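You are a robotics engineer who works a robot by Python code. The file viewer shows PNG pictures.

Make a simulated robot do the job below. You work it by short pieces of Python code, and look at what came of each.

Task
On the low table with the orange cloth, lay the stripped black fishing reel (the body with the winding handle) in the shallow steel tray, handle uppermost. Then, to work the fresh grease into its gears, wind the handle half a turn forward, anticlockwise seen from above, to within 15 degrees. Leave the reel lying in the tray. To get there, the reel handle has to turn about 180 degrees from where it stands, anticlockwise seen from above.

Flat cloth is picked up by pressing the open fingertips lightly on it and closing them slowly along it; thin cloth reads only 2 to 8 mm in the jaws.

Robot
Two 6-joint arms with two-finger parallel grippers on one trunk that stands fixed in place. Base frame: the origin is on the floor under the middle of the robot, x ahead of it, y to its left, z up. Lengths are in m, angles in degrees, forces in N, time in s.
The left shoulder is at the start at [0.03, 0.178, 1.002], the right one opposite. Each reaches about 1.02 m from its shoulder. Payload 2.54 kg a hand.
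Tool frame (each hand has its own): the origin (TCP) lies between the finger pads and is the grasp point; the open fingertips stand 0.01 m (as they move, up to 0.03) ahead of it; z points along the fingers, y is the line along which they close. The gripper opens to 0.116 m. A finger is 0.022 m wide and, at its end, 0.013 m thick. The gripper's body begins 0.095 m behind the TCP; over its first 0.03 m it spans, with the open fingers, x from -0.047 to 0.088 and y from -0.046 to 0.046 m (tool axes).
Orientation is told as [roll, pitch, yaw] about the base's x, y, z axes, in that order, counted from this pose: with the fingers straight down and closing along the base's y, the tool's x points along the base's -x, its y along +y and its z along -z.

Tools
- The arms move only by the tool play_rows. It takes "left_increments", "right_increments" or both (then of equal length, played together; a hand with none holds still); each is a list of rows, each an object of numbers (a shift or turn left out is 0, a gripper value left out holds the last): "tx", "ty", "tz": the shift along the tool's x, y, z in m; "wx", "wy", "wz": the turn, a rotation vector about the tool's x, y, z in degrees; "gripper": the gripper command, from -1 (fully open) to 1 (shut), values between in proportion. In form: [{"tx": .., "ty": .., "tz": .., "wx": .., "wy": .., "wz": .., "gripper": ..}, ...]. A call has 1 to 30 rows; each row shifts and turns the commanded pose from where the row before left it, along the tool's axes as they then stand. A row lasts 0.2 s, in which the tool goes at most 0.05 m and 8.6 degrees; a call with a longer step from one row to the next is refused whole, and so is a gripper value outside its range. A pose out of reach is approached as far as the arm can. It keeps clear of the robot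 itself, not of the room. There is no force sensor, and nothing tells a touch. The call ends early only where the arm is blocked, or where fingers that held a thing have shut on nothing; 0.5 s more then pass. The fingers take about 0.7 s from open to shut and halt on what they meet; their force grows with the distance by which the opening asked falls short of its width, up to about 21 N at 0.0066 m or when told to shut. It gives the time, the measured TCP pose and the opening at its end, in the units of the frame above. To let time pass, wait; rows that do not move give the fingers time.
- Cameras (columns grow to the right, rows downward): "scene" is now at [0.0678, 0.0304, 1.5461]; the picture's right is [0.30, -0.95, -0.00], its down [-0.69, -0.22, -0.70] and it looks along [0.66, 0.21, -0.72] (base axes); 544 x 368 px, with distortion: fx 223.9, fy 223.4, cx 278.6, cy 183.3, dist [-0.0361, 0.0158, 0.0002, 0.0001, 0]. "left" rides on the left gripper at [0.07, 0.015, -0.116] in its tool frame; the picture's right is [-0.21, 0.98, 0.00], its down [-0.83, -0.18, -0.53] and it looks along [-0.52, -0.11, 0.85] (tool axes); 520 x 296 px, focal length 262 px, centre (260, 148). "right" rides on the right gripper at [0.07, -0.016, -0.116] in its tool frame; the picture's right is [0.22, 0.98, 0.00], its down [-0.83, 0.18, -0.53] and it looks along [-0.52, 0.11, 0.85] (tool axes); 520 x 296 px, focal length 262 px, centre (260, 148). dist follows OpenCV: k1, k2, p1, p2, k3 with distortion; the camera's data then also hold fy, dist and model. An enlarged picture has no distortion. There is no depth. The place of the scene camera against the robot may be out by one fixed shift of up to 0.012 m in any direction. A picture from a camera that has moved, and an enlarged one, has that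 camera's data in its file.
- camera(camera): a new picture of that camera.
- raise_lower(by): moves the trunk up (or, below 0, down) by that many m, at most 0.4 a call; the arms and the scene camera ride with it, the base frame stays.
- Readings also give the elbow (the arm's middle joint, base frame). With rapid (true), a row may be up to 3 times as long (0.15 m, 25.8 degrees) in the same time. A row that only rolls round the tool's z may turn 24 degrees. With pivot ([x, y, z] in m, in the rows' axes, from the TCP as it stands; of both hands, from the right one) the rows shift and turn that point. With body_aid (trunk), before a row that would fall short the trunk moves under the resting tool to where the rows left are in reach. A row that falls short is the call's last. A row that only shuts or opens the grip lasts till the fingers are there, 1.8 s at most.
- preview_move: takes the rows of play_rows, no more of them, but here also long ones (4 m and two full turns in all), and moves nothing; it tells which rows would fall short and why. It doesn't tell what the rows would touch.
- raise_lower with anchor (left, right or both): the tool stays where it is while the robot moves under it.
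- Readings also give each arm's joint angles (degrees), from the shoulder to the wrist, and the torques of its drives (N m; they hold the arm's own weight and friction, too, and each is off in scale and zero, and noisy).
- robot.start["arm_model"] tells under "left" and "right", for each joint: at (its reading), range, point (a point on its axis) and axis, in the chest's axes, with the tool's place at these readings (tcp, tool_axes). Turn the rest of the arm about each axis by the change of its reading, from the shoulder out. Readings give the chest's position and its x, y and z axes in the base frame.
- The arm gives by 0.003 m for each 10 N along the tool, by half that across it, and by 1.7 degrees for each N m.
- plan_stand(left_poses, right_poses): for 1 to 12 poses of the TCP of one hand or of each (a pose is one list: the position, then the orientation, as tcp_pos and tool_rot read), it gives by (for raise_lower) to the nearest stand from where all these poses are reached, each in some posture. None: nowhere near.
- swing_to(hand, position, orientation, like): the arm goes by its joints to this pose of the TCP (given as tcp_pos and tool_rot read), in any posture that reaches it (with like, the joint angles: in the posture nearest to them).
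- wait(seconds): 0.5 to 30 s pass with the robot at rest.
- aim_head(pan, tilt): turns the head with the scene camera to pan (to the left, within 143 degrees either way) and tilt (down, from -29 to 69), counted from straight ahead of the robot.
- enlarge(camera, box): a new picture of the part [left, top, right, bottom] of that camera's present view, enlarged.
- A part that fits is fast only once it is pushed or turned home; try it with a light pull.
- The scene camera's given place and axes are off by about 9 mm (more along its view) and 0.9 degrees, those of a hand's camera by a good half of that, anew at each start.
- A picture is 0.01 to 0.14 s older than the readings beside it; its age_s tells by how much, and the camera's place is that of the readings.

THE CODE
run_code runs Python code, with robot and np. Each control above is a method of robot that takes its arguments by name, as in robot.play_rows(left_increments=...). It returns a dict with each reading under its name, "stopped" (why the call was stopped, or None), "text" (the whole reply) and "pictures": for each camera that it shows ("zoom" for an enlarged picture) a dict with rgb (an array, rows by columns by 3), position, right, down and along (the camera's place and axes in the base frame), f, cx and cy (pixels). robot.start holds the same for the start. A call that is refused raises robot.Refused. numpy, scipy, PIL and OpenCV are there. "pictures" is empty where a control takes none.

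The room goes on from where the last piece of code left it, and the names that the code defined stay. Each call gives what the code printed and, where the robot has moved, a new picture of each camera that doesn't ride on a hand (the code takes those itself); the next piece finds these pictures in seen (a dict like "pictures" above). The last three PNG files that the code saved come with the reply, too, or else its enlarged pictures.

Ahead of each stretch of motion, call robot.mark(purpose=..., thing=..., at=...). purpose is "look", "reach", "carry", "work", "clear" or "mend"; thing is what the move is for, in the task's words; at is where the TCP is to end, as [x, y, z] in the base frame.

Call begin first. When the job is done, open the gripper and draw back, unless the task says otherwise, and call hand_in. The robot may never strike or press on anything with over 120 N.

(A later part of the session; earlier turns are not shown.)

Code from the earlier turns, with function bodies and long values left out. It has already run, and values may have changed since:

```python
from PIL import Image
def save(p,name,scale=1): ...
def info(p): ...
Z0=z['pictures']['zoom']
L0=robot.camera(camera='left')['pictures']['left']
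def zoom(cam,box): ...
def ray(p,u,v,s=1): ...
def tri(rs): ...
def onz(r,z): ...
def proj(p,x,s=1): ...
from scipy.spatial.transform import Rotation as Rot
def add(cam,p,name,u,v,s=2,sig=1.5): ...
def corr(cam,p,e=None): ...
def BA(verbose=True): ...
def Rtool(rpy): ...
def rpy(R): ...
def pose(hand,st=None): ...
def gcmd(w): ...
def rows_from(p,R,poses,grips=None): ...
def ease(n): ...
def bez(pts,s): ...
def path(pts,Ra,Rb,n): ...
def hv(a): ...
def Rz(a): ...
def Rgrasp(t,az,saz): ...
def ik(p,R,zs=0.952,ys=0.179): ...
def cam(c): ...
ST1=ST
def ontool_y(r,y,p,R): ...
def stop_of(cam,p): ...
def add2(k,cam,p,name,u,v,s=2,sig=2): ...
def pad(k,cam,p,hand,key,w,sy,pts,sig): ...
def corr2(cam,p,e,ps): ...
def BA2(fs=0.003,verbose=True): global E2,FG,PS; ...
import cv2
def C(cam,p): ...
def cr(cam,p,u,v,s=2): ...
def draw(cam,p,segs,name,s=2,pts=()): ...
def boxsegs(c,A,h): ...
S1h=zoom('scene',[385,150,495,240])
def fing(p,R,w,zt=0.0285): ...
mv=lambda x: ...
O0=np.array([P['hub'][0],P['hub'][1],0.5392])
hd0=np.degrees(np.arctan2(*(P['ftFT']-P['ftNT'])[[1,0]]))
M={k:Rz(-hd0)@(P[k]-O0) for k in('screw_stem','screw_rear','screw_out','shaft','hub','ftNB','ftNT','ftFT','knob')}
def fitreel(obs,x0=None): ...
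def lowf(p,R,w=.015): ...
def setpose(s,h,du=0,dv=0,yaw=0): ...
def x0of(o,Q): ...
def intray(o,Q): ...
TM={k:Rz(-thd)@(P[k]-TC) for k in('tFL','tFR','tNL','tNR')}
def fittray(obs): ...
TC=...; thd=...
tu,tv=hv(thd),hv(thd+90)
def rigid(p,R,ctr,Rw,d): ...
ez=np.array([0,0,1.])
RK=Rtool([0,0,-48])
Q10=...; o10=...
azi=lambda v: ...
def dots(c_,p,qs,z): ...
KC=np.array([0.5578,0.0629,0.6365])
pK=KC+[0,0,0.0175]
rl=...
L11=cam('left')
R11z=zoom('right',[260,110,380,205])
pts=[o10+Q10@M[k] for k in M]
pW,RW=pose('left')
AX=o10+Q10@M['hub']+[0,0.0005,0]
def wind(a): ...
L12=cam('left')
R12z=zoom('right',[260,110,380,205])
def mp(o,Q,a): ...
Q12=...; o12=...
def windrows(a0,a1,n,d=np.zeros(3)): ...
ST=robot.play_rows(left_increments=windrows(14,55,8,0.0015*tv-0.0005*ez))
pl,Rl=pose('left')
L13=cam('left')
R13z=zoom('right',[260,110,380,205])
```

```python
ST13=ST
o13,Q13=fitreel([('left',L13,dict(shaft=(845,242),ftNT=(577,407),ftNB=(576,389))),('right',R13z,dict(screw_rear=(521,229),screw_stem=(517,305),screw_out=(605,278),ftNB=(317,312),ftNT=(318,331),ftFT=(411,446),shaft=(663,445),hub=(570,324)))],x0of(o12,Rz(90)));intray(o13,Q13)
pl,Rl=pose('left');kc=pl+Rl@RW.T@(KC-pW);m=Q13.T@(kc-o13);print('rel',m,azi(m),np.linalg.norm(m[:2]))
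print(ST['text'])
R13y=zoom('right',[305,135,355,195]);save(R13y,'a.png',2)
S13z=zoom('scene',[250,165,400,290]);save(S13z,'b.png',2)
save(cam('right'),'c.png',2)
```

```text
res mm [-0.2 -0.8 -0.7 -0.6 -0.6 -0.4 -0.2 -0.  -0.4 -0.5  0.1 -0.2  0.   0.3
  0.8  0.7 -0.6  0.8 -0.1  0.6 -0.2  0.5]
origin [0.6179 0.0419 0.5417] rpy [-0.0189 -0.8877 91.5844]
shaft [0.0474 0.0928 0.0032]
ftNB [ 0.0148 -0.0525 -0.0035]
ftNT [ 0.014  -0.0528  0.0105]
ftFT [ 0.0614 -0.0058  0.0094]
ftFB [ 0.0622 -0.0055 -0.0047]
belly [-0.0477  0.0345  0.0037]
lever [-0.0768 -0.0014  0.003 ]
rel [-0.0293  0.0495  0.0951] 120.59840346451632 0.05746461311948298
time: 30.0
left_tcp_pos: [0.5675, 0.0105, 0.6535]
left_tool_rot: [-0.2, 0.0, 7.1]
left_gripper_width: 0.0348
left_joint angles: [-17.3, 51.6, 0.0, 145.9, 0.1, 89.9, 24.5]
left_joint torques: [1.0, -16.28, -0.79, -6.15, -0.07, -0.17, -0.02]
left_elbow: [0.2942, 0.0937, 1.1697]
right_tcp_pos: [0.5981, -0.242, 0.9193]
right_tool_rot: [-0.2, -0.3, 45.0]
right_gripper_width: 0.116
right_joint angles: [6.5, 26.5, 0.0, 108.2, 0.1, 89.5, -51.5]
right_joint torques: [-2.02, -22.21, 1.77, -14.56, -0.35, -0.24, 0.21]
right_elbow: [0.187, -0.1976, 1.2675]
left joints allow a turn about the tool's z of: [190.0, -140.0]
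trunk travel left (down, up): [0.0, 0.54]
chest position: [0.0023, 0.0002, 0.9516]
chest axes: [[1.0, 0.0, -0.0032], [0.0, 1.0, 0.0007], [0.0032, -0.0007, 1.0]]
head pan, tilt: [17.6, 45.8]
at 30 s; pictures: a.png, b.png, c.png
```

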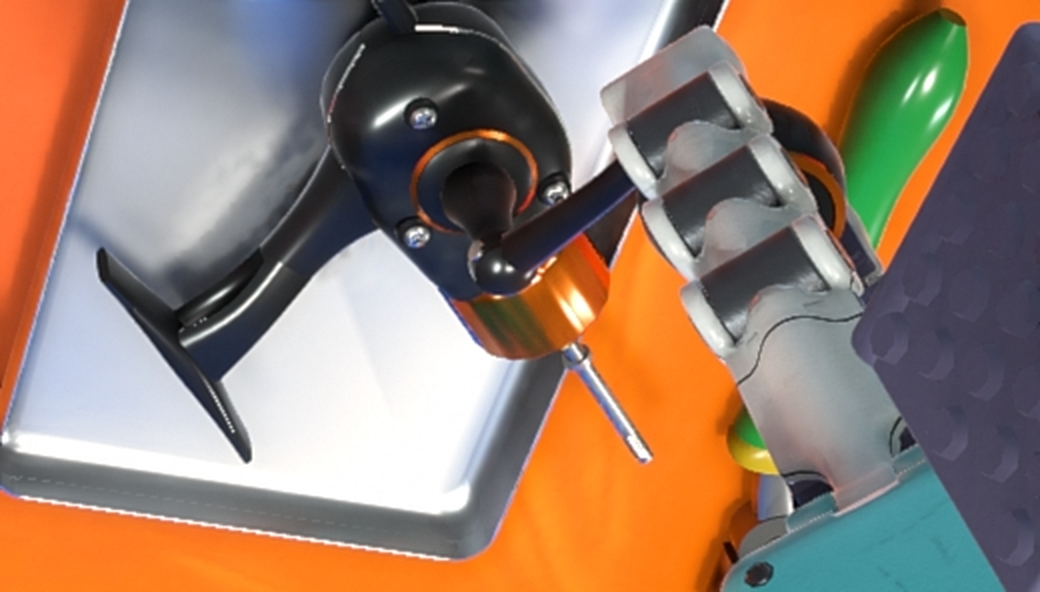

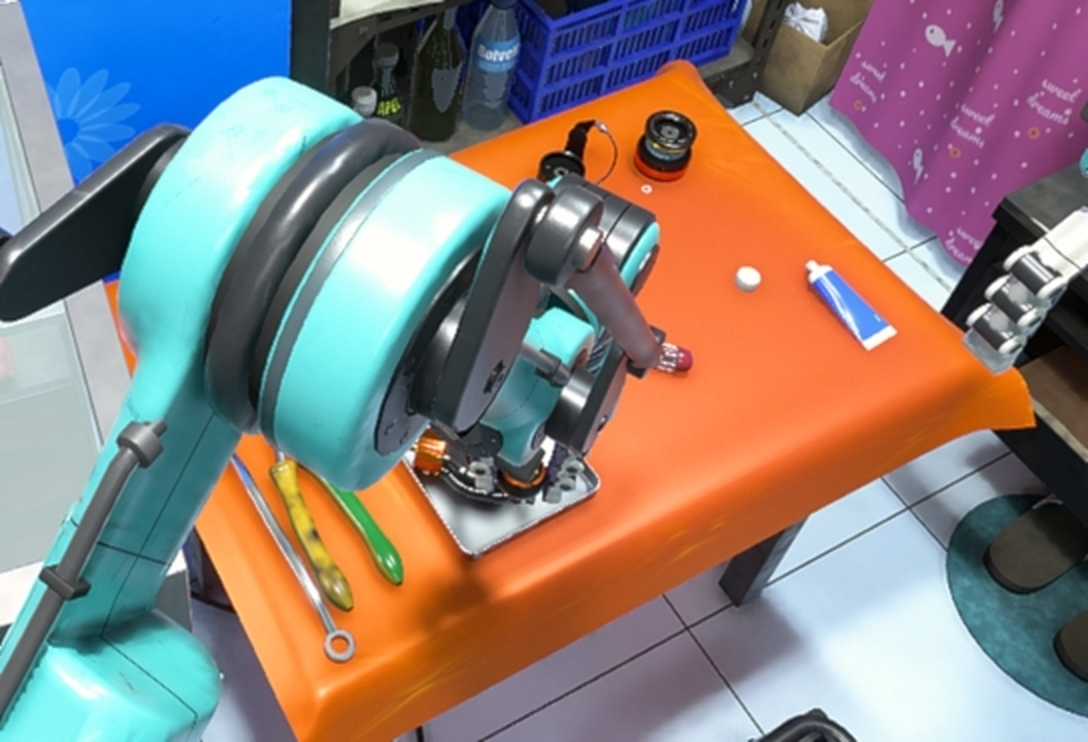

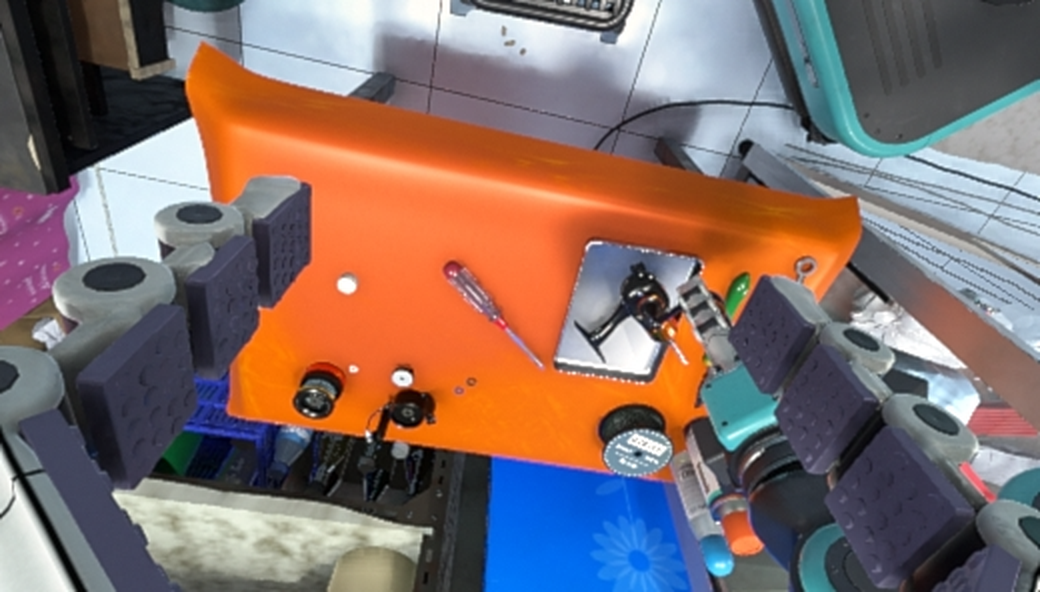

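```python
pl,Rl=pose('left');AX=o13+Q13@M['hub'];a13=azi(kc-AX)%360;RC=0.0575;print(a13,np.linalg.norm((kc-AX)[:2]),np.linalg.norm((pl-AX)[:2]),azi(pl-AX)%360)
kt_=RW.T@(KC-pW);kt_[1]=0;print(kt_)
def kpose(a,yaw,ax=None):
    ax=AX if ax is None else ax
    R=Rtool([0,0,yaw]);k=ax+RC*hv(a);k[2]=0.636
    return k-R@kt_,R
robot.mark(purpose='work',thing='reel handle',at=list(map(float,kpose(377.6,160)[0])))
ps=[kpose(a13+16*f,7.1+22*f) for f in ease(6)]
ST=robot.play_rows(left_increments=[{'gripper':gcmd(0.040)}]+rows_from(pl,Rl,ps));pl,Rl=pose('left');print(pl-ps[-1][0],ST['left_tool_rot'],ST['left_gripper_width'])
L14=cam('left');R14z=zoom('right',[260,110,380,205])
draw('left',L14,[],'a.png',pts=mp(o13,Q13,14.6+14));draw('right',R14z,[],'b.png',pts=mp(o13,Q13,14.6+14))
```

```text
212.80365860821948 0.05785705065532323 0.05901420829403896 211.2977724709527
[-0.0017  0.      0.0172]
[ 0.0003  0.0006 -0.0019] [0.1, 0.2, 28.9] 0.0402
at 32 s; pictures: scene, a.png, b.png
```

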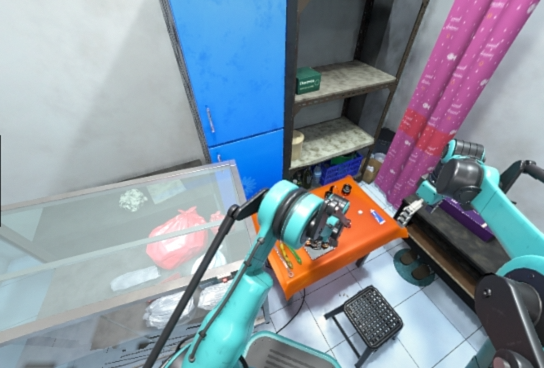

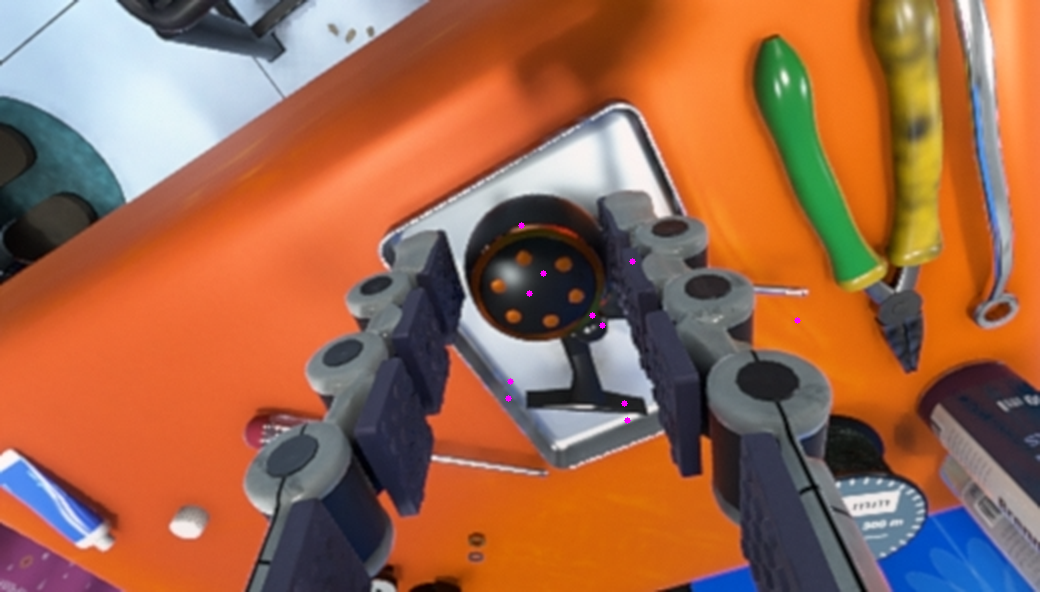

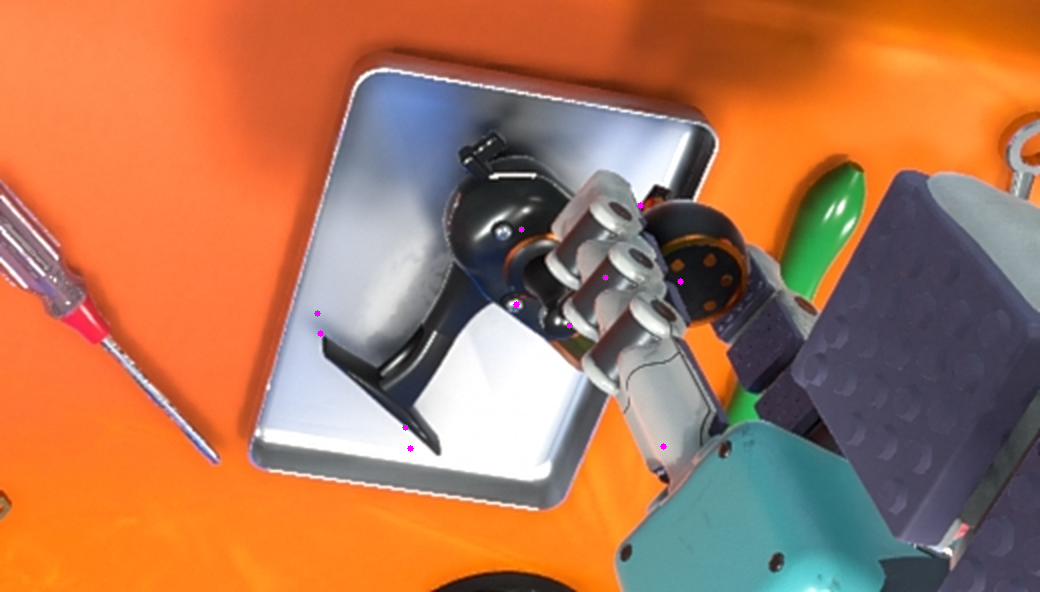

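```python
ST14=ST
o14,Q14=fitreel([('left',L14,dict(shaft=(808,291),ftNT=(527,407),ftNB=(528,392),ftFT=(646,414),hub=(592,326))),('right',R14z,dict(screw_rear=(503,231),screw_stem=(515,304),ftNB=(323,335),ftNT=(325,356),ftFT=(440,455),hub=(561,321)))],x0of(o13,Rz(100)));intray(o14,Q14)
k14,e=tri([cr('left',L14,537.5,290.5),cr('right',R14z,702,282)]);m=Q14.T@(k14-o14);print(k14,e,'rel',azi(m),np.linalg.norm(m[:2]),'hub uv',(o14-TC)@tu,(o14-TC)@tv)
# wrist motor's extent
pr1,Rr1=pose('right',ST1);w=pr1-.245*Rr1[:,2];a=azi(w-[.03,-.178,0]);fe=w-.1*hv(a)
print([(d,proj(C('scene',S1h),fe+d*hv(a+90),2).round()) for d in(0,.04,.06,.08,.1)],[(d,proj(C('scene',Z0),np.array([.571,-.132,1.213])+d*hv(95),2).round()) for d in(0,.04,.06)])
o,d1=cr('left',L0,248,0);_,d2=cr('left',L0,935,549);n=np.cross(d1,d2);o2,d=cr('scene',Z0,188,487);print('cabinet',o2+d*((o-o2)@n)/(d@n))
from scipy.spatial import cKDTree
def boxpts(lo,hi,st=.004):
    g=np.meshgrid(*[np.linspace(a,b,max(2,int(round(abs(b-a)/st))+1)) for a,b in zip(lo,hi)],indexing='ij');X=np.stack(g,-1)
    mk=np.zeros(X.shape[:3],bool);mk[[0,-1]]=1;mk[:,[0,-1]]=1;mk[:,:,[0,-1]]=1;return X[mk]
def handpts(w,cy):
    B=[]
    for s in(-1,1):
        B+=[boxpts([-.011,s*w/2,.007],[.011,s*(w/2+.013),.0283],.002),boxpts([-.0135,s*w/2,-.055],[.0135,s*(w/2+.021),.007]),boxpts([-.0125,s*.012,-.095],[.0125,s*.04,-.055])]
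    B+=[boxpts([-.028,-.046,-.155],[.028,.046,-.095],.006),boxpts([-.047,-.02,-.15],[-.028,.02,-.108],.006),boxpts([.055,cy-.017,-.14],[.09,cy+.017,-.108],.006)]
    B+=[np.array([[.037*np.cos(a),.037*np.sin(a),z] for a in np.arange(0,6.28,.2) for z in np.arange(-.245,-.15,.01)])]
    return np.vstack(B)
def armpts(p,R,ys):
    w=p-.245*R[:,2];A=Rz(azi(w-[.03,ys,0]))
    cyl=lambda x,r,y0,y1:np.array([[x+r*np.cos(a),y,r*np.sin(a)] for a in np.arange(0,6.28,.25) for y in np.linspace(y0,y1,12)])
    return w+np.vstack([cyl(0,.042,-.05,.05),cyl(-.1,.05,-.07,.08),cyl(-.06,.045,-.04,.08)])@A.T
HR=handpts(.015,-.016);HL=handpts(.035,.015)
sph=np.random.RandomState(0).randn(400,3);sph/=np.linalg.norm(sph,axis=1)[:,None]
crank=np.vstack([sph*.018+[.0575,0,.094],sph[:100]*.004+[.061,0,.063]])
foot=boxpts([-.018,-.084,-.008],[.05,-.079,.009],.002)
stemM=[Rz(-hd0)@(np.array(q)-O0) for q in[(.8337,.1486,.5392),(.8395,.1402,.5392),(.8486,.1285,.5392),(.8557,.1181,.5392),(.8635,.103,.5392)]];print(np.array(stemM))
def stem_at(v):
    S=np.array(stemM)[::-1];f=lambda v:np.interp(v,S[:,1],S[:,0]);return np.array([f(v),v,0]),azi([f(v-.011)-f(v+.011),-.022])
def RL(yaw,lean): return Rtool([0,-lean,yaw])
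def evalhold(o,h,v,t,psi,yawL=-55,lean=12,depth=.007):
    m,ta=stem_at(v);S=o+Rz(h)@m;R=Rgrasp(t,psi+180,ta+h);p=S-(.0283-depth)*R[:,2]
    X=np.vstack([p+HR@R.T,armpts(p,R,-.178)]);tr=cKDTree(X);dm=[]
    for rel in range(121,290,8):
        k=o+RC*hv(h+rel)+[0,0,.094];Rl_=RL(yawL,lean);pl_=k-.0172*Rl_[:,2]
        dm.append([tr.query(o+crank@Rz(h+rel).T)[0].min(),tr.query(pl_+HL[::3]@Rl_.T)[0].min(),tr.query(armpts(pl_,Rl_,.178))[0].min()])
    Xo=p+handpts(.025,-.016)@R.T
    return p,R,dict(ik=ik(p,R,ys=-.178),roll=np.degrees(np.arcsin(R[2,1])).round(1),low=Xo[:,2].min().round(4),foot=cKDTree(Xo).query(o+foot@Rz(h).T)[0].min().round(4),crank_hand_arm=np.min(dm,0))
oT=TC-.036*tu+.0315*tv;oT[2]=.5415
for v in(-.052,-.057):
  for t in(27,31,35,39):
    for psi in np.arange(-35,-95,-1):
        m,ta=stem_at(v);R=Rgrasp(t,psi+180,ta+43);q=ik(oT+Rz(43)@m-.0213*R[:,2],R,ys=-.178)
        if q is not None and q[1]<83: break
    print(v,t,psi,evalhold(oT,43,v,t,psi)[2])
```

```text
res mm [-0.6  0.2 -0.7  0.1 -0.7 -1.2  1.5  0.2  0.3  0.4 -0.1 -0.3 -0.5 -0.4
  0.4  0.4  0.7  0.3 -0.4  0.3 -0.   0. ]
origin [0.6196 0.0385 0.542 ] rpy [ -0.2116  -0.7764 101.017 ]
shaft [0.0327 0.1012 0.0033]
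ftNB [ 0.0244 -0.0475 -0.0029]
ftNT [ 0.0236 -0.0479  0.0111]
ftFT [0.0627 0.0062 0.0098]
ftFB [ 0.0635  0.0066 -0.0042]
belly [-0.0515  0.0281  0.0039]
lever [-0.0744 -0.0122  0.0033]
[ 0.573  -0.0013  0.6526] [0.0005, 0.0005] rel 118.44742009167284 0.06011213899433687 hub uv -0.03286958608093257 0.014606138169726973
[(0, array([745., 271.])), (0.04, array([569., 224.])), (0.06, array([485., 202.])), (0.08, array([402., 180.])), (0.1, array([322., 158.]))] [(0, array([969., -62.])), (0.04, array([877., -75.])), (0.06, array([832., -81.]))]
cabinet [0.3833 0.199  0.8103]
[[-0.0027 -0.0257  0.    ]
 [ 0.001  -0.0352  0.    ]
 [ 0.0072 -0.0487  0.    ]
 [ 0.0117 -0.0605  0.    ]
 [ 0.0158 -0.077   0.    ]]
-0.052 27 -54 {'ik': array([  7.9,  82.8, 131.5,  48.7]), 'roll': np.float64(-13.6), 'low': np.float64(0.525), 'foot': np.float64(0.0005), 'crank_hand_arm': array([0.0005, 0.0006, 0.0247])}
-0.052 31 -62 {'ik': array([  6.1,  82.6, 133.9,  51.3]), 'roll': np.float64(-19.6), 'low': np.float64(0.5226), 'foot': np.float64(0.0007), 'crank_hand_arm': array([0.0006, 0.0006, 0.0406])}
-0.052 35 -68 {'ik': array([  4.4,  82.8, 136.2,  53.4]), 'roll': np.float64(-25.3), 'low': np.float64(0.5207), 'foot': np.float64(0.0001), 'crank_hand_arm': array([0.0002, 0.0009, 0.0586])}
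-0.052 39 -74 {'ik': array([  2.8,  82.8, 139.1,  56.3]), 'roll': np.float64(-31.2), 'low': np.float64(0.5189), 'foot': np.float64(0.0002), 'crank_hand_arm': array([0.0005, 0.0021, 0.077 ])}
-0.057 27 -56 {'ik': array([  7.5,  82.9, 131.4,  48.5]), 'roll': np.float64(-13.5), 'low': np.float64(0.525), 'foot': np.float64(0.0002), 'crank_hand_arm': array([0.0032, 0.0005, 0.0263])}
-0.057 31 -64 {'ik': array([  5.7,  82.6, 133.9,  51.3]), 'roll': np.float64(-19.5), 'low': np.float64(0.5227), 'foot': np.float64(0.0002), 'crank_hand_arm': array([0.0029, 0.0008, 0.043 ])}
-0.057 35 -70 {'ik': array([  4. ,  82.7, 136.3,  53.6]), 'roll': np.float64(-25.1), 'low': np.float64(0.5207), 'foot': np.float64(0.0004), 'crank_hand_arm': array([0.0041, 0.0035, 0.061 ])}
-0.057 39 -76 {'ik': array([  2.5,  82.7, 139.3,  56.7]), 'roll': np.float64(-31.1), 'low': np.float64(0.5189), 'foot': np.float64(0.0004), 'crank_hand_arm': array([0.0039, 0.0061, 0.0793])}
at 32 s; pictures: none, as the robot has not moved
```

```python
def armpts(p,R,ys):
    w=p-.245*R[:,2];A=Rz(azi(w-[.03,ys,0]))
    cyl=lambda x,z,r,y0,y1:np.array([[x+r*np.cos(a),y,z+r*np.sin(a)] for a in np.arange(0,6.28,.25) for y in np.linspace(y0,y1,9)])
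    q=ik(p,R,ys=ys);B=[cyl(0,0,.036,-.045,.045),cyl(-.1,0,.04,-.06,.05),cyl(-.07,0,.04,-.04,.05)]
    if q is not None:
        B+=[cyl(-.1-d*np.sin(np.radians(q[2])),-d*np.cos(np.radians(q[2])),.035,-.06,.03) for d in(.05,.1,.15,.2,.25)]
    return w+np.vstack(B)@A.T
def dotdraw(c_,p,X,name):
    im=np.array(Image.fromarray(p['rgb']).resize((p['rgb'].shape[1]*2,p['rgb'].shape[0]*2),Image.LANCZOS));q=C(c_,p)
    for x in X: cv2.circle(im,tuple(map(int,proj(q,x,2).round())),1,(255,255,0),-1)
    Image.fromarray(im).save(name)
pr,Rr=pose('right');pl,Rl=pose('left')
Sh=zoom('scene',[385,120,544,260]);dotdraw('scene',Sh,armpts(pr,Rr,-.178),'a.png')
Rh=zoom('right',[290,150,520,296]);dotdraw('right',Rh,(pl+handpts(.04,.015)@Rl.T)[::5],'b.png')
Sl=zoom('scene',[255,165,375,270]);dotdraw('scene',Sl,armpts(pl,Rl,.178),'c.png')
HRf=handpts(.067,-.016)
def footpose(o,h,t,roll=0,dz=-.002):
    R=Rtool([0,0,h+90])@Rot.from_euler('yx',[-t,roll],degrees=True).as_matrix()
    return o+Rz(h)@[.016,-.0825,dz]-.0235*R[:,2],R
def lpose(o,a,yaw,lean):
    R=RL(yaw,lean);return o+RC*hv(a)+[0,0,.0945]-.0172*R[:,2],R
print(RL(0,20)[:,2],footpose(oT,43,18)[1])
for t in(14,17,20):
  p,R=footpose(oT,43,t);trh=cKDTree(p+HRf@R.T);tra=cKDTree(armpts(p,R,-.178))
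  for lean in(0,12,18,24):
    dm=[]
    for f in np.linspace(0,1,20):
        a=43+119+167*f;pl_,Rl_=lpose(oT,a,-105+45*f,lean);X=pl_+HL[::3]@Rl_.T;Y=armpts(pl_,Rl_,.178)
        dm.append([trh.query(oT+crank@Rz(a).T)[0].min(),trh.query(X)[0].min(),tra.query(X)[0].min(),tra.query(Y)[0].min()])
    print(t,ik(p,R,ys=-.178),lean,np.min(dm,0))
```

```text
[ 0.342   0.     -0.9397] [[ 0.6486 -0.7314 -0.2107]
 [-0.6956 -0.682   0.226 ]
 [-0.309   0.     -0.9511]]
14 [ 10.6  80.6 129.7  49.1] 0 [0.0171 0.0008 0.0008 0.0014]
14 [ 10.6  80.6 129.7  49.1] 12 [0.0171 0.0007 0.0011 0.0256]
14 [ 10.6  80.6 129.7  49.1] 18 [0.0171 0.0014 0.0039 0.0429]
14 [ 10.6  80.6 129.7  49.1] 24 [0.0171 0.0038 0.0154 0.0644]
17 [  9.7  82.4 128.1  45.7] 0 [0.0216 0.0007 0.0007 0.0032]
17 [  9.7  82.4 128.1  45.7] 12 [0.0216 0.0019 0.0008 0.0353]
17 [  9.7  82.4 128.1  45.7] 18 [0.0216 0.0062 0.0122 0.0533]
17 [  9.7  82.4 128.1  45.7] 24 [0.0216 0.0107 0.0255 0.0746]
20 [  8.8  84.4 126.3  41.9] 0 [0.026  0.0024 0.0008 0.0087]
20 [  8.8  84.4 126.3  41.9] 12 [0.026  0.0092 0.008  0.0454]
20 [  8.8  84.4 126.3  41.9] 18 [0.026  0.0135 0.0208 0.0639]
20 [  8.8  84.4 126.3  41.9] 24 [0.026  0.017  0.0341 0.0849]
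at 32 s; pictures: a.png, b.png, c.png
```

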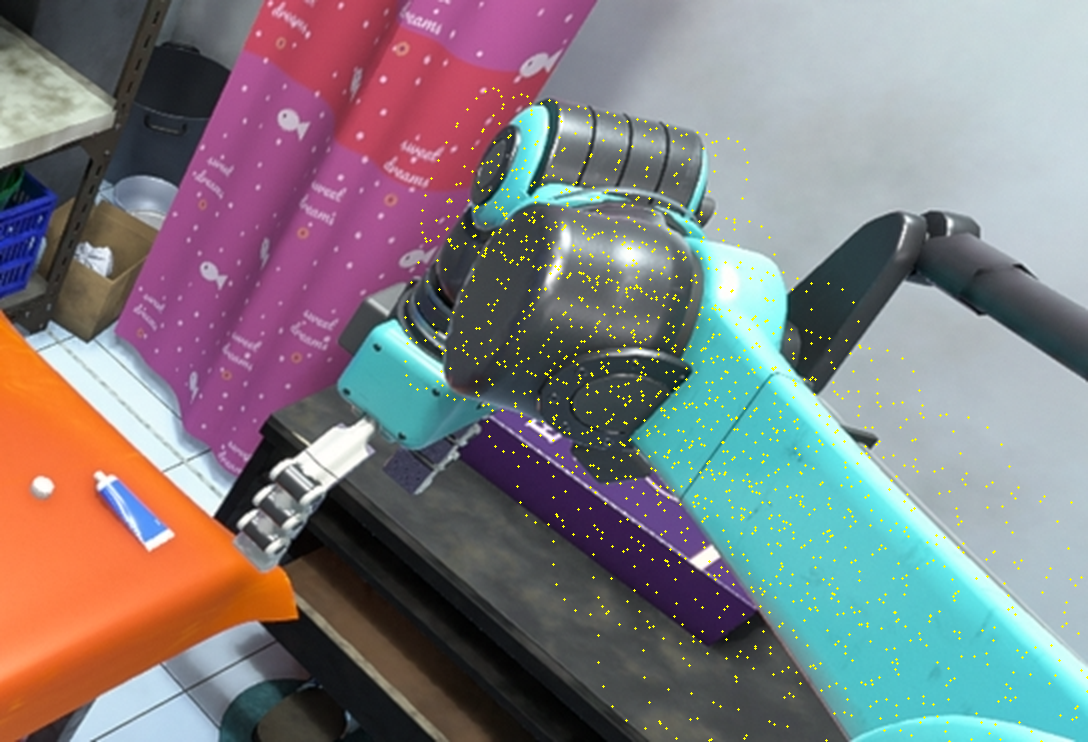

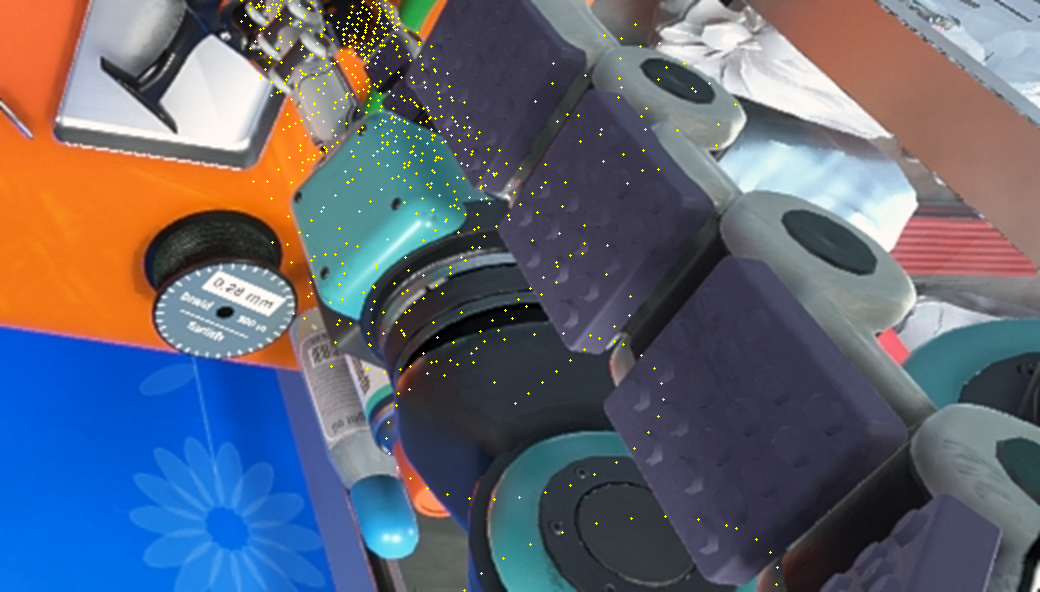

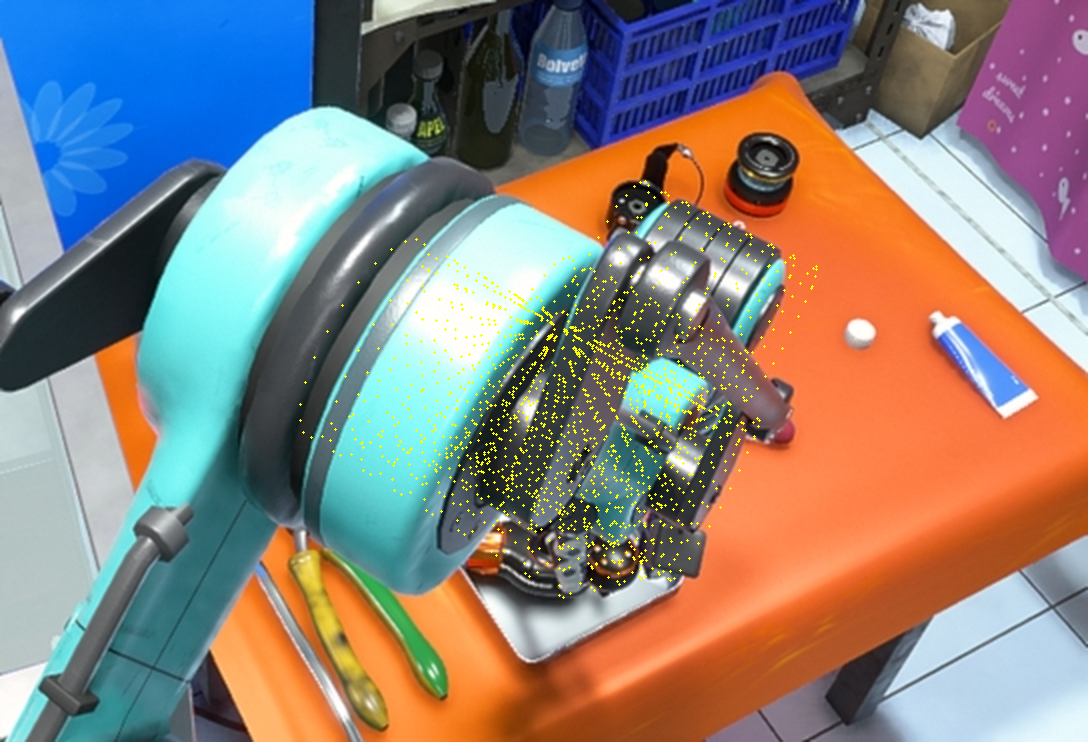

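```python
pl,Rl=pose('left');pr,Rr=pose('right')
k0=onz(cr('left',L14,537.5,290.5),.6482);k0[2]=.636;m=Rz(-101)@(k0-o14);print(k0,azi(m),np.linalg.norm(m[:2]),Rl.T@(k0-pl))
REL=azi(m);LEAN=24
def footpose(o,h,t,roll=0,dz=-.002,out=.002):
    R=Rtool([0,0,h+90])@Rot.from_euler('yx',[-t,roll],degrees=True).as_matrix()
    return o+Rz(h)@[.016,-.0825,dz]-.0235*R[:,2]+out*R[:,0],R
for t,roll in[(18,0),(20,2),(20,-2),(22,4),(22,-4)]:
    p,R=footpose(oT,43,t,roll);print(t,roll,ik(p,R,ys=-.178))
p,R=footpose(oT,43,18);trh=cKDTree(p+HRf@R.T);tra=cKDTree(armpts(p,R,-.178))
for a in(162,200,240,270,290,310,329):
    row=[]
    for yaw in(-105,-90,-75,-60,-45,-30,-15):
        pl_,Rl_=lpose(oT,a,yaw,LEAN);X=pl_+HL[::3]@Rl_.T
        row.append(min(trh.query(X)[0].min(),tra.query(X)[0].min()))
    print(a,np.array(row))
cab0=np.array([.3833,.199,.812]);ce=hv(37.5);cn=hv(127.5)
def cabdist(X):
    d=X-cab0;return np.linalg.norm(np.c_[np.maximum(-(d@ce),0),np.maximum(-(d@cn),0),np.maximum(d[:,2],0)],axis=1).min()
for a in(162,180,200,220,329):
    print('cab',a,np.array([cabdist(armpts(*lpose(oT,a,yaw,LEAN),.178)) for yaw in(-120,-105,-90,-75,-60,-45,-30,-15,0,15,29)]))
```

```text
[0.5761 0.     0.636 ] 120.46205359275966 0.05807496244031267 [0.0013 0.0034 0.0153]
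18 0 [  9.2  83.3 127.3  44. ]
20 2 [  8.3  83.4 127.9  44.6]
20 -2 [  9.   86.2 124.1  37.9]
22 4 [  7.3  83.6 128.5  45. ]
22 -4 [  8.9  89.7 120.4  30.7]
162 [0.0978 0.1028 0.1101 0.1154 0.1114 0.106  0.0989]
200 [0.0692 0.0748 0.0803 0.0828 0.0802 0.0761 0.0705]
240 [0.0356 0.0411 0.0447 0.0451 0.0415 0.0377 0.0321]
270 [0.0128 0.0158 0.0223 0.026  0.021  0.0155 0.0102]
290 [0.0026 0.0046 0.0133 0.021  0.0237 0.0152 0.0063]
310 [0.0012 0.0022 0.0092 0.0172 0.0246 0.0115 0.0026]
329 [0.0035 0.0082 0.0158 0.022  0.0262 0.0205 0.0131]
cab 162 [0.0584 0.041  0.0296 0.0245 0.0236 0.0236 0.0318 0.048  0.0674 0.086
 0.1018]
cab 180 [0.0672 0.0485 0.0349 0.0276 0.0248 0.0276 0.042  0.0608 0.0803 0.0992
 0.1151]
cab 200 [0.0806 0.0608 0.0457 0.0356 0.0315 0.0379 0.0536 0.0734 0.0935 0.1126
 0.1293]
cab 220 [0.0966 0.0761 0.0595 0.0481 0.0426 0.0492 0.0645 0.0841 0.1043 0.1242
 0.1423]
cab 329 [0.1459 0.1239 0.1056 0.0924 0.0847 0.0829 0.0872 0.0976 0.1149 0.1369
 0.1596]
at 32 s; pictures: none, as the robot has not moved
```

```python
from scipy.interpolate import PchipInterpolator as Pc
def kp(k,yaw,lean):
    R=RL(yaw,lean);return k-.0172*R[:,2],R
psA=[kp(k0-(1-f)*(k0-pl-.0172*Rl[:,2]),29,LEAN*f) for f in ease(4)]
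hs=np.array([101,88,80,72,64,56,49,44]);us=[-.0329,-.0325,-.0315,-.031,-.0315,-.033,-.0345,-.0355];vs=[.0146,.0153,.0192,.0232,.0262,.0288,.031,.0325]
def kstate(h):
    o=TC+Pc(hs[::-1],us[::-1])(h)*tu+Pc(hs[::-1],vs[::-1])(h)*tv;k=o+.058*hv(h+REL);k[2]=.636;return k
nB=16
psB=[kp(kstate(101-58*f if 101-58*f>44 else 44)+[0,.001*f,0],29-34*f,LEAN) for f in ease(nB)]
print(kstate(101),k0)
pHold,RHold=footpose(oT,44,20,2,dz=0.003,out=-.005)
pPre=pHold+[0,0,.055]+.015*hv(-46)
psR=path([pr,pr+[.08,.08,-.10],pPre+[0,-.02,.06],pPre],Rr,RHold,nB)
HRo=handpts(.09,-.016)
for (a,A),(b,B) in zip(psB,psR):
    X=np.vstack([a+HL[::3]@A.T,armpts(a,A,.178)]);Y=np.vstack([b+HRo[::3]@B.T,armpts(b,B,-.178)])
    print(cKDTree(Y).query(X)[0].min().round(3),cabdist(X).round(3),end=' | ')
pv=robot.preview_move(left_increments=rows_from(pl,Rl,psA+psB+psB[-1:]),right_increments=rows_from(pr,Rr,[(pr,Rr)]*4+psR+[(pHold,RHold)]))['text'];print(pv)
psW=[lpose(oT,a,np.interp(a,[164,275],[-5,-48]),LEAN) for a in np.linspace(164,332,20)]
pv2=robot.preview_move(left_increments=rows_from(pl,Rl,psA[-1:]+psB[7::8]+psB[-1:]+psW),right_increments=rows_from(pr,Rr,[(pr,Rr)]+psR[7::8]+[(pHold,RHold)]*21))['text'];print(pv2)
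assert 'every row' in pv and 'every row' in pv2
robot.mark(purpose='mend',thing='stripped black fishing reel',at=list(map(float,psB[-1][0])))
ST=robot.play_rows(left_increments=rows_from(pl,Rl,psA)+[{'gripper':gcmd(.035)},{'gripper':gcmd(.030)}]+rows_from(*psA[-1],psB),right_increments=[{}]*6+rows_from(pr,Rr,psR,[gcmd(.085)]*nB))
print(ST['text'],psB[-1][0],pPre);ST15=ST
L15=cam('left');R15=cam('right');S15=zoom('scene',[280,205,345,270])
pts=mp(oT,Rz(44),REL-106)+[TC+Rz(thd)@TM[k] for k in TM]
draw('left',L15,[],'a.png',pts=pts);draw('right',R15,[],'b.png',pts=pts);draw('scene',S15,[],'c.png',pts=pts)
```

```text
[0.5761 0.     0.636 ] [0.5761 0.     0.636 ]
0.109 0.149 | 0.11 0.145 | 0.113 0.14 | 0.118 0.135 | 0.11 0.128 | 0.105 0.12 | 0.102 0.112 | 0.099 0.104 | 0.101 0.096 | 0.094 0.089 | 0.09 0.083 | 0.091 0.077 | 0.096 0.071 | 0.1 0.067 | 0.104 0.064 | 0.108 0.062 | left hand would fall short: row 19, 20, 21 (row 19: joint 3 at its end (1 is at the shoulder); short by 0.005 m and 1.0 degrees; no clear posture reaches the last pose from here; it does with the tool turned by [-9.0, 11.0, -4.0] degrees about the base axes; with body_aid the robot looks for a place from which the rows are in reach)
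left hand would fall short: row 3, 4, 6, 7 (row 3: joint 3 at its end (1 is at the shoulder); short by 0.007 m and 3.0 degrees; another posture of the arm reaches the last pose; with body_aid the robot looks for a place from which the rows are in reach)
Traceback (most recent call last):
  File "code41", line 22, in <module>
    assert 'every row' in pv and 'every row' in pv2
           ^^^^^^^^^^^^^^^^^^^^^^^^^^^^^^^^^^^^^^^^
AssertionError
at 32 s; pictures: scene
```

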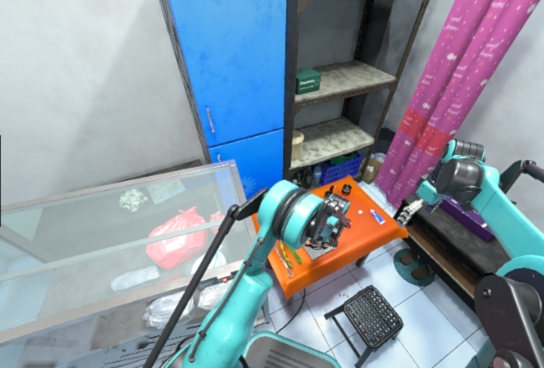

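```python
print([ik(*q)[2] for q in psB])
for lean in(24,22):
  for h in(101,88,76,64,54,44):
    print(lean,h,[float(ik(*kp(kstate(h),yaw,lean))[2]) for yaw in(45,29,15,0,-15,-30,-40,-50,-60)])
  for a in(164,180,195,210,230):
    print(lean,'a',a,[float(ik(*lpose(oT,a,yaw,lean))[2]) for yaw in(45,29,15,0,-15,-30,-40,-50,-60)],cabdist(armpts(*lpose(oT,a,-45,lean),.178)).round(3))
```

```text
[np.float64(156.3), np.float64(156.9), np.float64(157.7), np.float64(158.6), np.float64(159.6), np.float64(160.9), np.float64(162.2), np.float64(163.3), np.float64(164.4), np.float64(165.3), np.float64(166.0), np.float64(166.6), np.float64(167.1), np.float64(167.4), np.float64(167.6), np.float64(167.7)]
24 101 [152.0, 155.8, 158.6, 160.6, 161.5, 161.1, 160.2, 158.8, 156.9]
24 88 [153.8, 157.6, 160.3, 162.3, 163.1, 162.6, 161.7, 160.2, 158.3]
24 76 [155.8, 159.6, 162.2, 164.2, 164.9, 164.3, 163.2, 161.7, 159.7]
24 64 [157.5, 161.2, 163.9, 165.7, 166.3, 165.6, 164.5, 162.8, 160.8]
24 54 [158.6, 162.3, 164.9, 166.7, 167.2, 166.4, 165.2, 163.5, 161.5]
24 44 [159.5, 163.1, 165.7, 167.4, 167.8, 166.9, 165.7, 163.9, 161.8]
24 a 164 [159.3, 163.0, 165.5, 167.2, 167.7, 166.8, 165.5, 163.8, 161.7] 0.024
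24 a 180 [158.7, 162.4, 165.0, 166.9, 167.5, 166.7, 165.5, 163.9, 161.8] 0.028
24 a 195 [157.5, 161.3, 163.9, 165.9, 166.6, 166.0, 164.9, 163.3, 161.3] 0.035
24 a 210 [155.9, 159.7, 162.4, 164.4, 165.2, 164.7, 163.7, 162.2, 160.3] 0.043
24 a 230 [153.3, 157.1, 159.8, 161.9, 162.8, 162.4, 161.4, 160.0, 158.1] 0.054
22 101 [151.3, 154.8, 157.2, 159.1, 159.9, 159.5, 158.7, 157.4, 155.8]
22 88 [153.0, 156.4, 158.9, 160.7, 161.4, 161.0, 160.1, 158.8, 157.1]
22 76 [155.0, 158.4, 160.8, 162.6, 163.2, 162.7, 161.7, 160.3, 158.6]
22 64 [156.7, 160.1, 162.4, 164.1, 164.6, 164.0, 163.0, 161.5, 159.7]
22 54 [157.8, 161.1, 163.4, 165.0, 165.5, 164.8, 163.7, 162.2, 160.3]
22 44 [158.6, 161.9, 164.2, 165.7, 166.1, 165.3, 164.2, 162.6, 160.7]
22 a 164 [158.4, 161.7, 164.0, 165.5, 165.9, 165.1, 164.0, 162.4, 160.6] 0.028
22 a 180 [157.8, 161.2, 163.5, 165.2, 165.7, 165.1, 164.0, 162.5, 160.7] 0.033
22 a 195 [156.7, 160.1, 162.5, 164.2, 164.9, 164.4, 163.4, 162.0, 160.2] 0.041
22 a 210 [155.1, 158.5, 161.0, 162.8, 163.5, 163.1, 162.2, 160.8, 159.1] 0.05
22 a 230 [152.5, 156.0, 158.5, 160.3, 161.1, 160.8, 159.9, 158.6, 156.9] 0.061
at 32 s; pictures: none, as the robot has not moved
```

```python
LEAN=23.5
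psA=[kp(k0-(1-f)*(k0-pl-.0172*Rl[:,2]),29,LEAN*f) for f in ease(4)]
psB=[kp(kstate(101-57*f)+[0,.001*f,0],29-9*f,LEAN) for f in ease(nB)]
for (a,A),(b,B) in zip(psB,psR):
    X=np.vstack([a+HL[::3]@A.T,armpts(a,A,.178)]);Y=np.vstack([b+HRo[::3]@B.T,armpts(b,B,-.178)])
    print(cKDTree(Y).query(X)[0].min().round(3),cabdist(X).round(3),end=' | ')
pv=robot.preview_move(left_increments=rows_from(pl,Rl,psA+psB+psB[-1:]),right_increments=rows_from(pr,Rr,[(pr,Rr)]*4+psR+[(pHold,RHold)]))['text'];print(pv)
yawW=lambda a: np.interp(a,[164,275],[20,-47])
psW=[lpose(oT,a,yawW(a),LEAN) for a in np.linspace(164,332,20)]
pv2=robot.preview_move(left_increments=rows_from(pl,Rl,psA[-1:]+psB[7::8]+psB[-1:]+psW),right_increments=rows_from(pr,Rr,[(pr,Rr)]+psR[7::8]+[(pHold,RHold)]*21))['text'];print(pv2)
assert 'every row' in pv and 'every row' in pv2
robot.mark(purpose='mend',thing='stripped black fishing reel',at=list(map(float,psB[-1][0])))
ST=robot.play_rows(left_increments=rows_from(pl,Rl,psA)+[{'gripper':gcmd(.035)},{'gripper':gcmd(.030)}]+rows_from(*psA[-1],psB),right_increments=[{}]*6+rows_from(pr,Rr,psR,[gcmd(.085)]*nB))
print(ST['text'],psB[-1][0],pPre);ST15=ST
L15=cam('left');R15=cam('right');S15=zoom('scene',[280,205,345,270])
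pts=mp(oT,Rz(44),REL-106)+[TC+Rz(thd)@TM[k] for k in TM]
draw('left',L15,[],'a.png',pts=pts);draw('right',R15,[],'b.png',pts=pts);draw('scene',S15,[],'c.png',pts=pts)
```

```text
0.107 0.15 | 0.106 0.147 | 0.107 0.144 | 0.11 0.141 | 0.104 0.137 | 0.098 0.131 | 0.093 0.125 | 0.089 0.119 | 0.091 0.114 | 0.089 0.11 | 0.086 0.105 | 0.079 0.101 | 0.073 0.098 | 0.069 0.096 | 0.067 0.093 | 0.067 0.092 | every row is in reach
every row is in reach
time: 38.1
left_tcp_pos: [0.5407, 0.0628, 0.653]
left_tool_rot: [-0.3, -23.5, 20.2]
left_gripper_width: 0.0358
left_joint angles: [-19.5, 46.6, 0.0, 165.1, -15.4, 71.8, 42.3]
left_joint torques: [0.98, -13.49, -0.66, -4.16, -0.51, -0.3, -0.03]
left_elbow: [0.2701, 0.0924, 1.1921]
right_tcp_pos: [0.6859, -0.0146, 0.6227]
right_tool_rot: [-1.9, -19.8, 134.6]
right_gripper_width: 0.0847
right_joint angles: [-7.9, 75.5, 0.0, 124.4, 17.1, 100.0, -124.9]
right_joint torques: [-2.36, -33.08, 1.8, -13.2, 0.18, -0.01, 0.22]
right_elbow: [0.3702, -0.1323, 1.041]
left joints allow a turn about the tool's z of: [210.0, -130.0]
right joints allow a turn about the tool's z of: [290.0, -40.0]
trunk travel left (down, up): [0.0, 0.54]
chest position: [0.0039, -0.0001, 0.9526]
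chest axes: [[1.0, 0.0, -0.0037], [0.0, 1.0, 0.0002], [0.0037, -0.0002, 1.0]]
head pan, tilt: [17.6, 45.8] [0.5424 0.063  0.6518] [ 0.6861 -0.0143  0.6233]
at 38 s; pictures: scene, a.png, b.png, c.png
```

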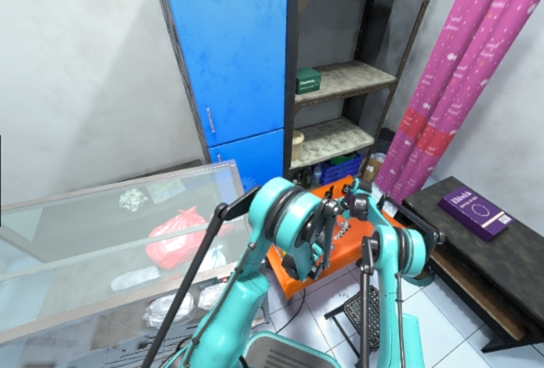

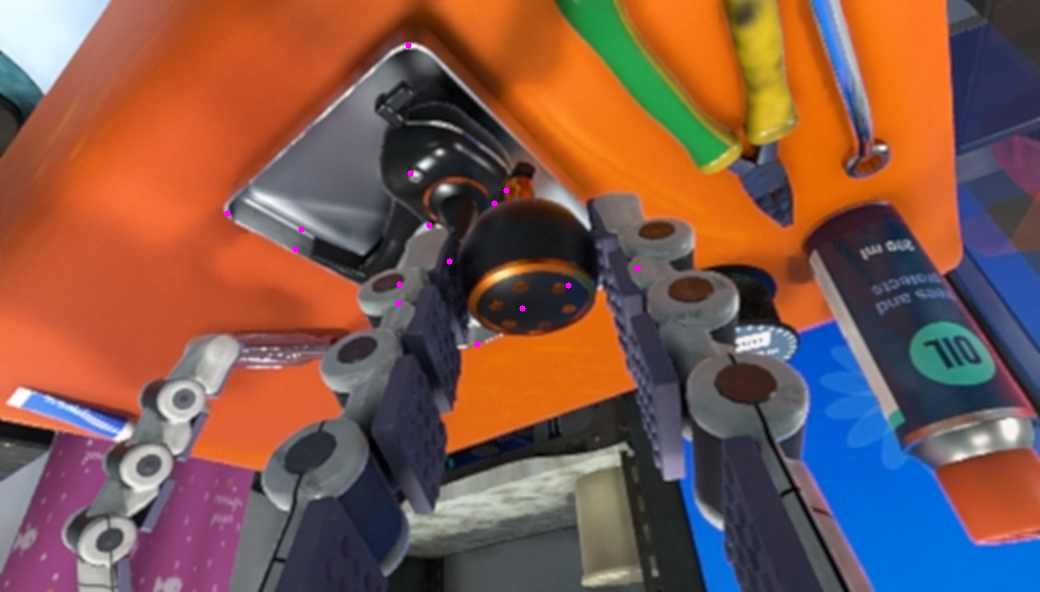

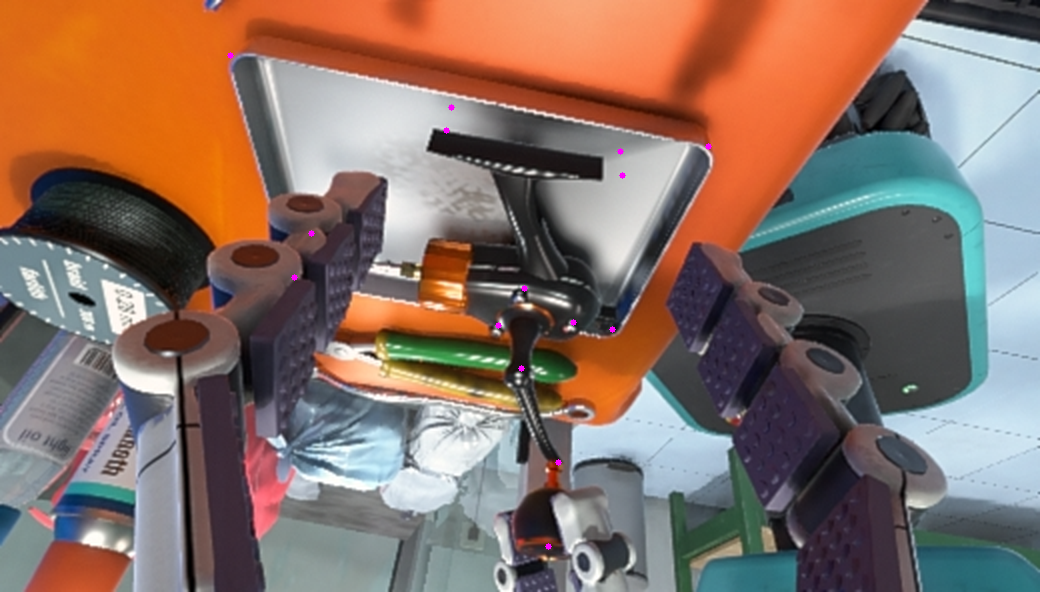

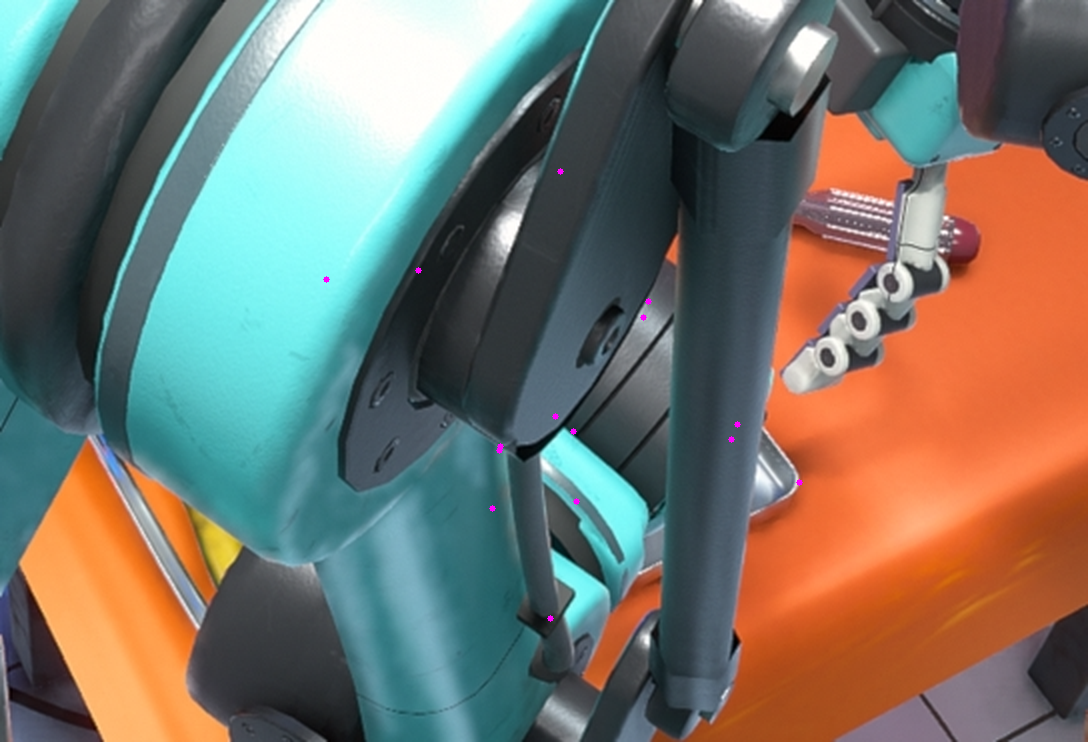

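```python
R15z=zoom('right',[160,50,360,205]);save(R15z,'a.png',2)
L15z=zoom('left',[110,10,330,150]);save(L15z,'b.png',2)
o15,Q15=fitreel([('left',L15,dict(screw_rear=(415,172),ftNB=(317,237),ftNT=(311,256))),('right',R15,dict(screw_rear=(570,327),screw_stem=(520,296),screw_out=(495,331),ftNB=(602,157),ftNT=(603,180),ftFT=(427,150),ftFB=(433,128),hub=(516,376)))],x0of(oT,Rz(48)));intray(o15,Q15)
pl,Rl=pose('left');pr,Rr=pose('right')
kt,e=tri([cr('left',L15,532,307),cr('right',R15,543,549)]);print(kt,e)
kb,e=tri([cr('left',L15,519,185),cr('right',R15,553,466)]);print(kb,e);m=Q15.T@(kb-o15);print(m,azi(m))
m=Q15.T@(kt-o15);print(m,azi(m),pl+.0172*Rl[:,2])
print(fittray([('right',R15,dict(tFR=(235,57),tNR=(710,149))),('left',L15,dict(tNR=(226,210),tNL=(408,43)))]))
for q in[(350,76),(480,102),(620,129)]:
    x=onz(cr('right',R15,*q),.538)-TC;print('rim',x@tu,x@tv)
```

```text
res mm [ 0.6 -0.  -0.8 -0.6 -0.2  0.2 -0.1 -0.2 -0.9 -0.1  1.   0.8 -0.3  0.3
 -0.2  0.9 -0.5 -0.4 -0.6 -1.   0.8 -0.3]
origin [0.6025 0.0513 0.5427] rpy [-0.8801 -0.5481 47.9874]
shaft [0.0734 0.0355 0.0036]
ftNB [-0.0503 -0.0473 -0.0012]
ftNT [-0.051  -0.0468  0.0128]
ftFT [ 0.0157 -0.0454  0.0113]
ftFB [ 0.0164 -0.046  -0.0028]
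belly [-0.0356  0.0589  0.0043]
lever [-0.0815  0.0529  0.0039]
[0.5487 0.0661 0.6485] [0.0006, 0.0006]
[0.5453 0.0655 0.6088] [0.0006, 0.0006]
[-0.0271  0.051   0.0672] 118.02460239538347
[-0.0241  0.0482  0.1068] 116.55288430716004 [0.5472 0.0651 0.6372]
tray [ 0.6515  0.0522 46.566 ] [ 0.2 -0.  -0.  -0.1  0.5 -0.2 -0.7  0.3]
(array([0.6515, 0.0522, 0.538 ]), np.float64(46.56599279402347))
rim 0.04531168477749829 -0.06182004121362622
rim -0.0014280108627018505 -0.06167206897954526
rim -0.05331300834871912 -0.061909078296845575
at 38 s; pictures: a.png, b.png
```

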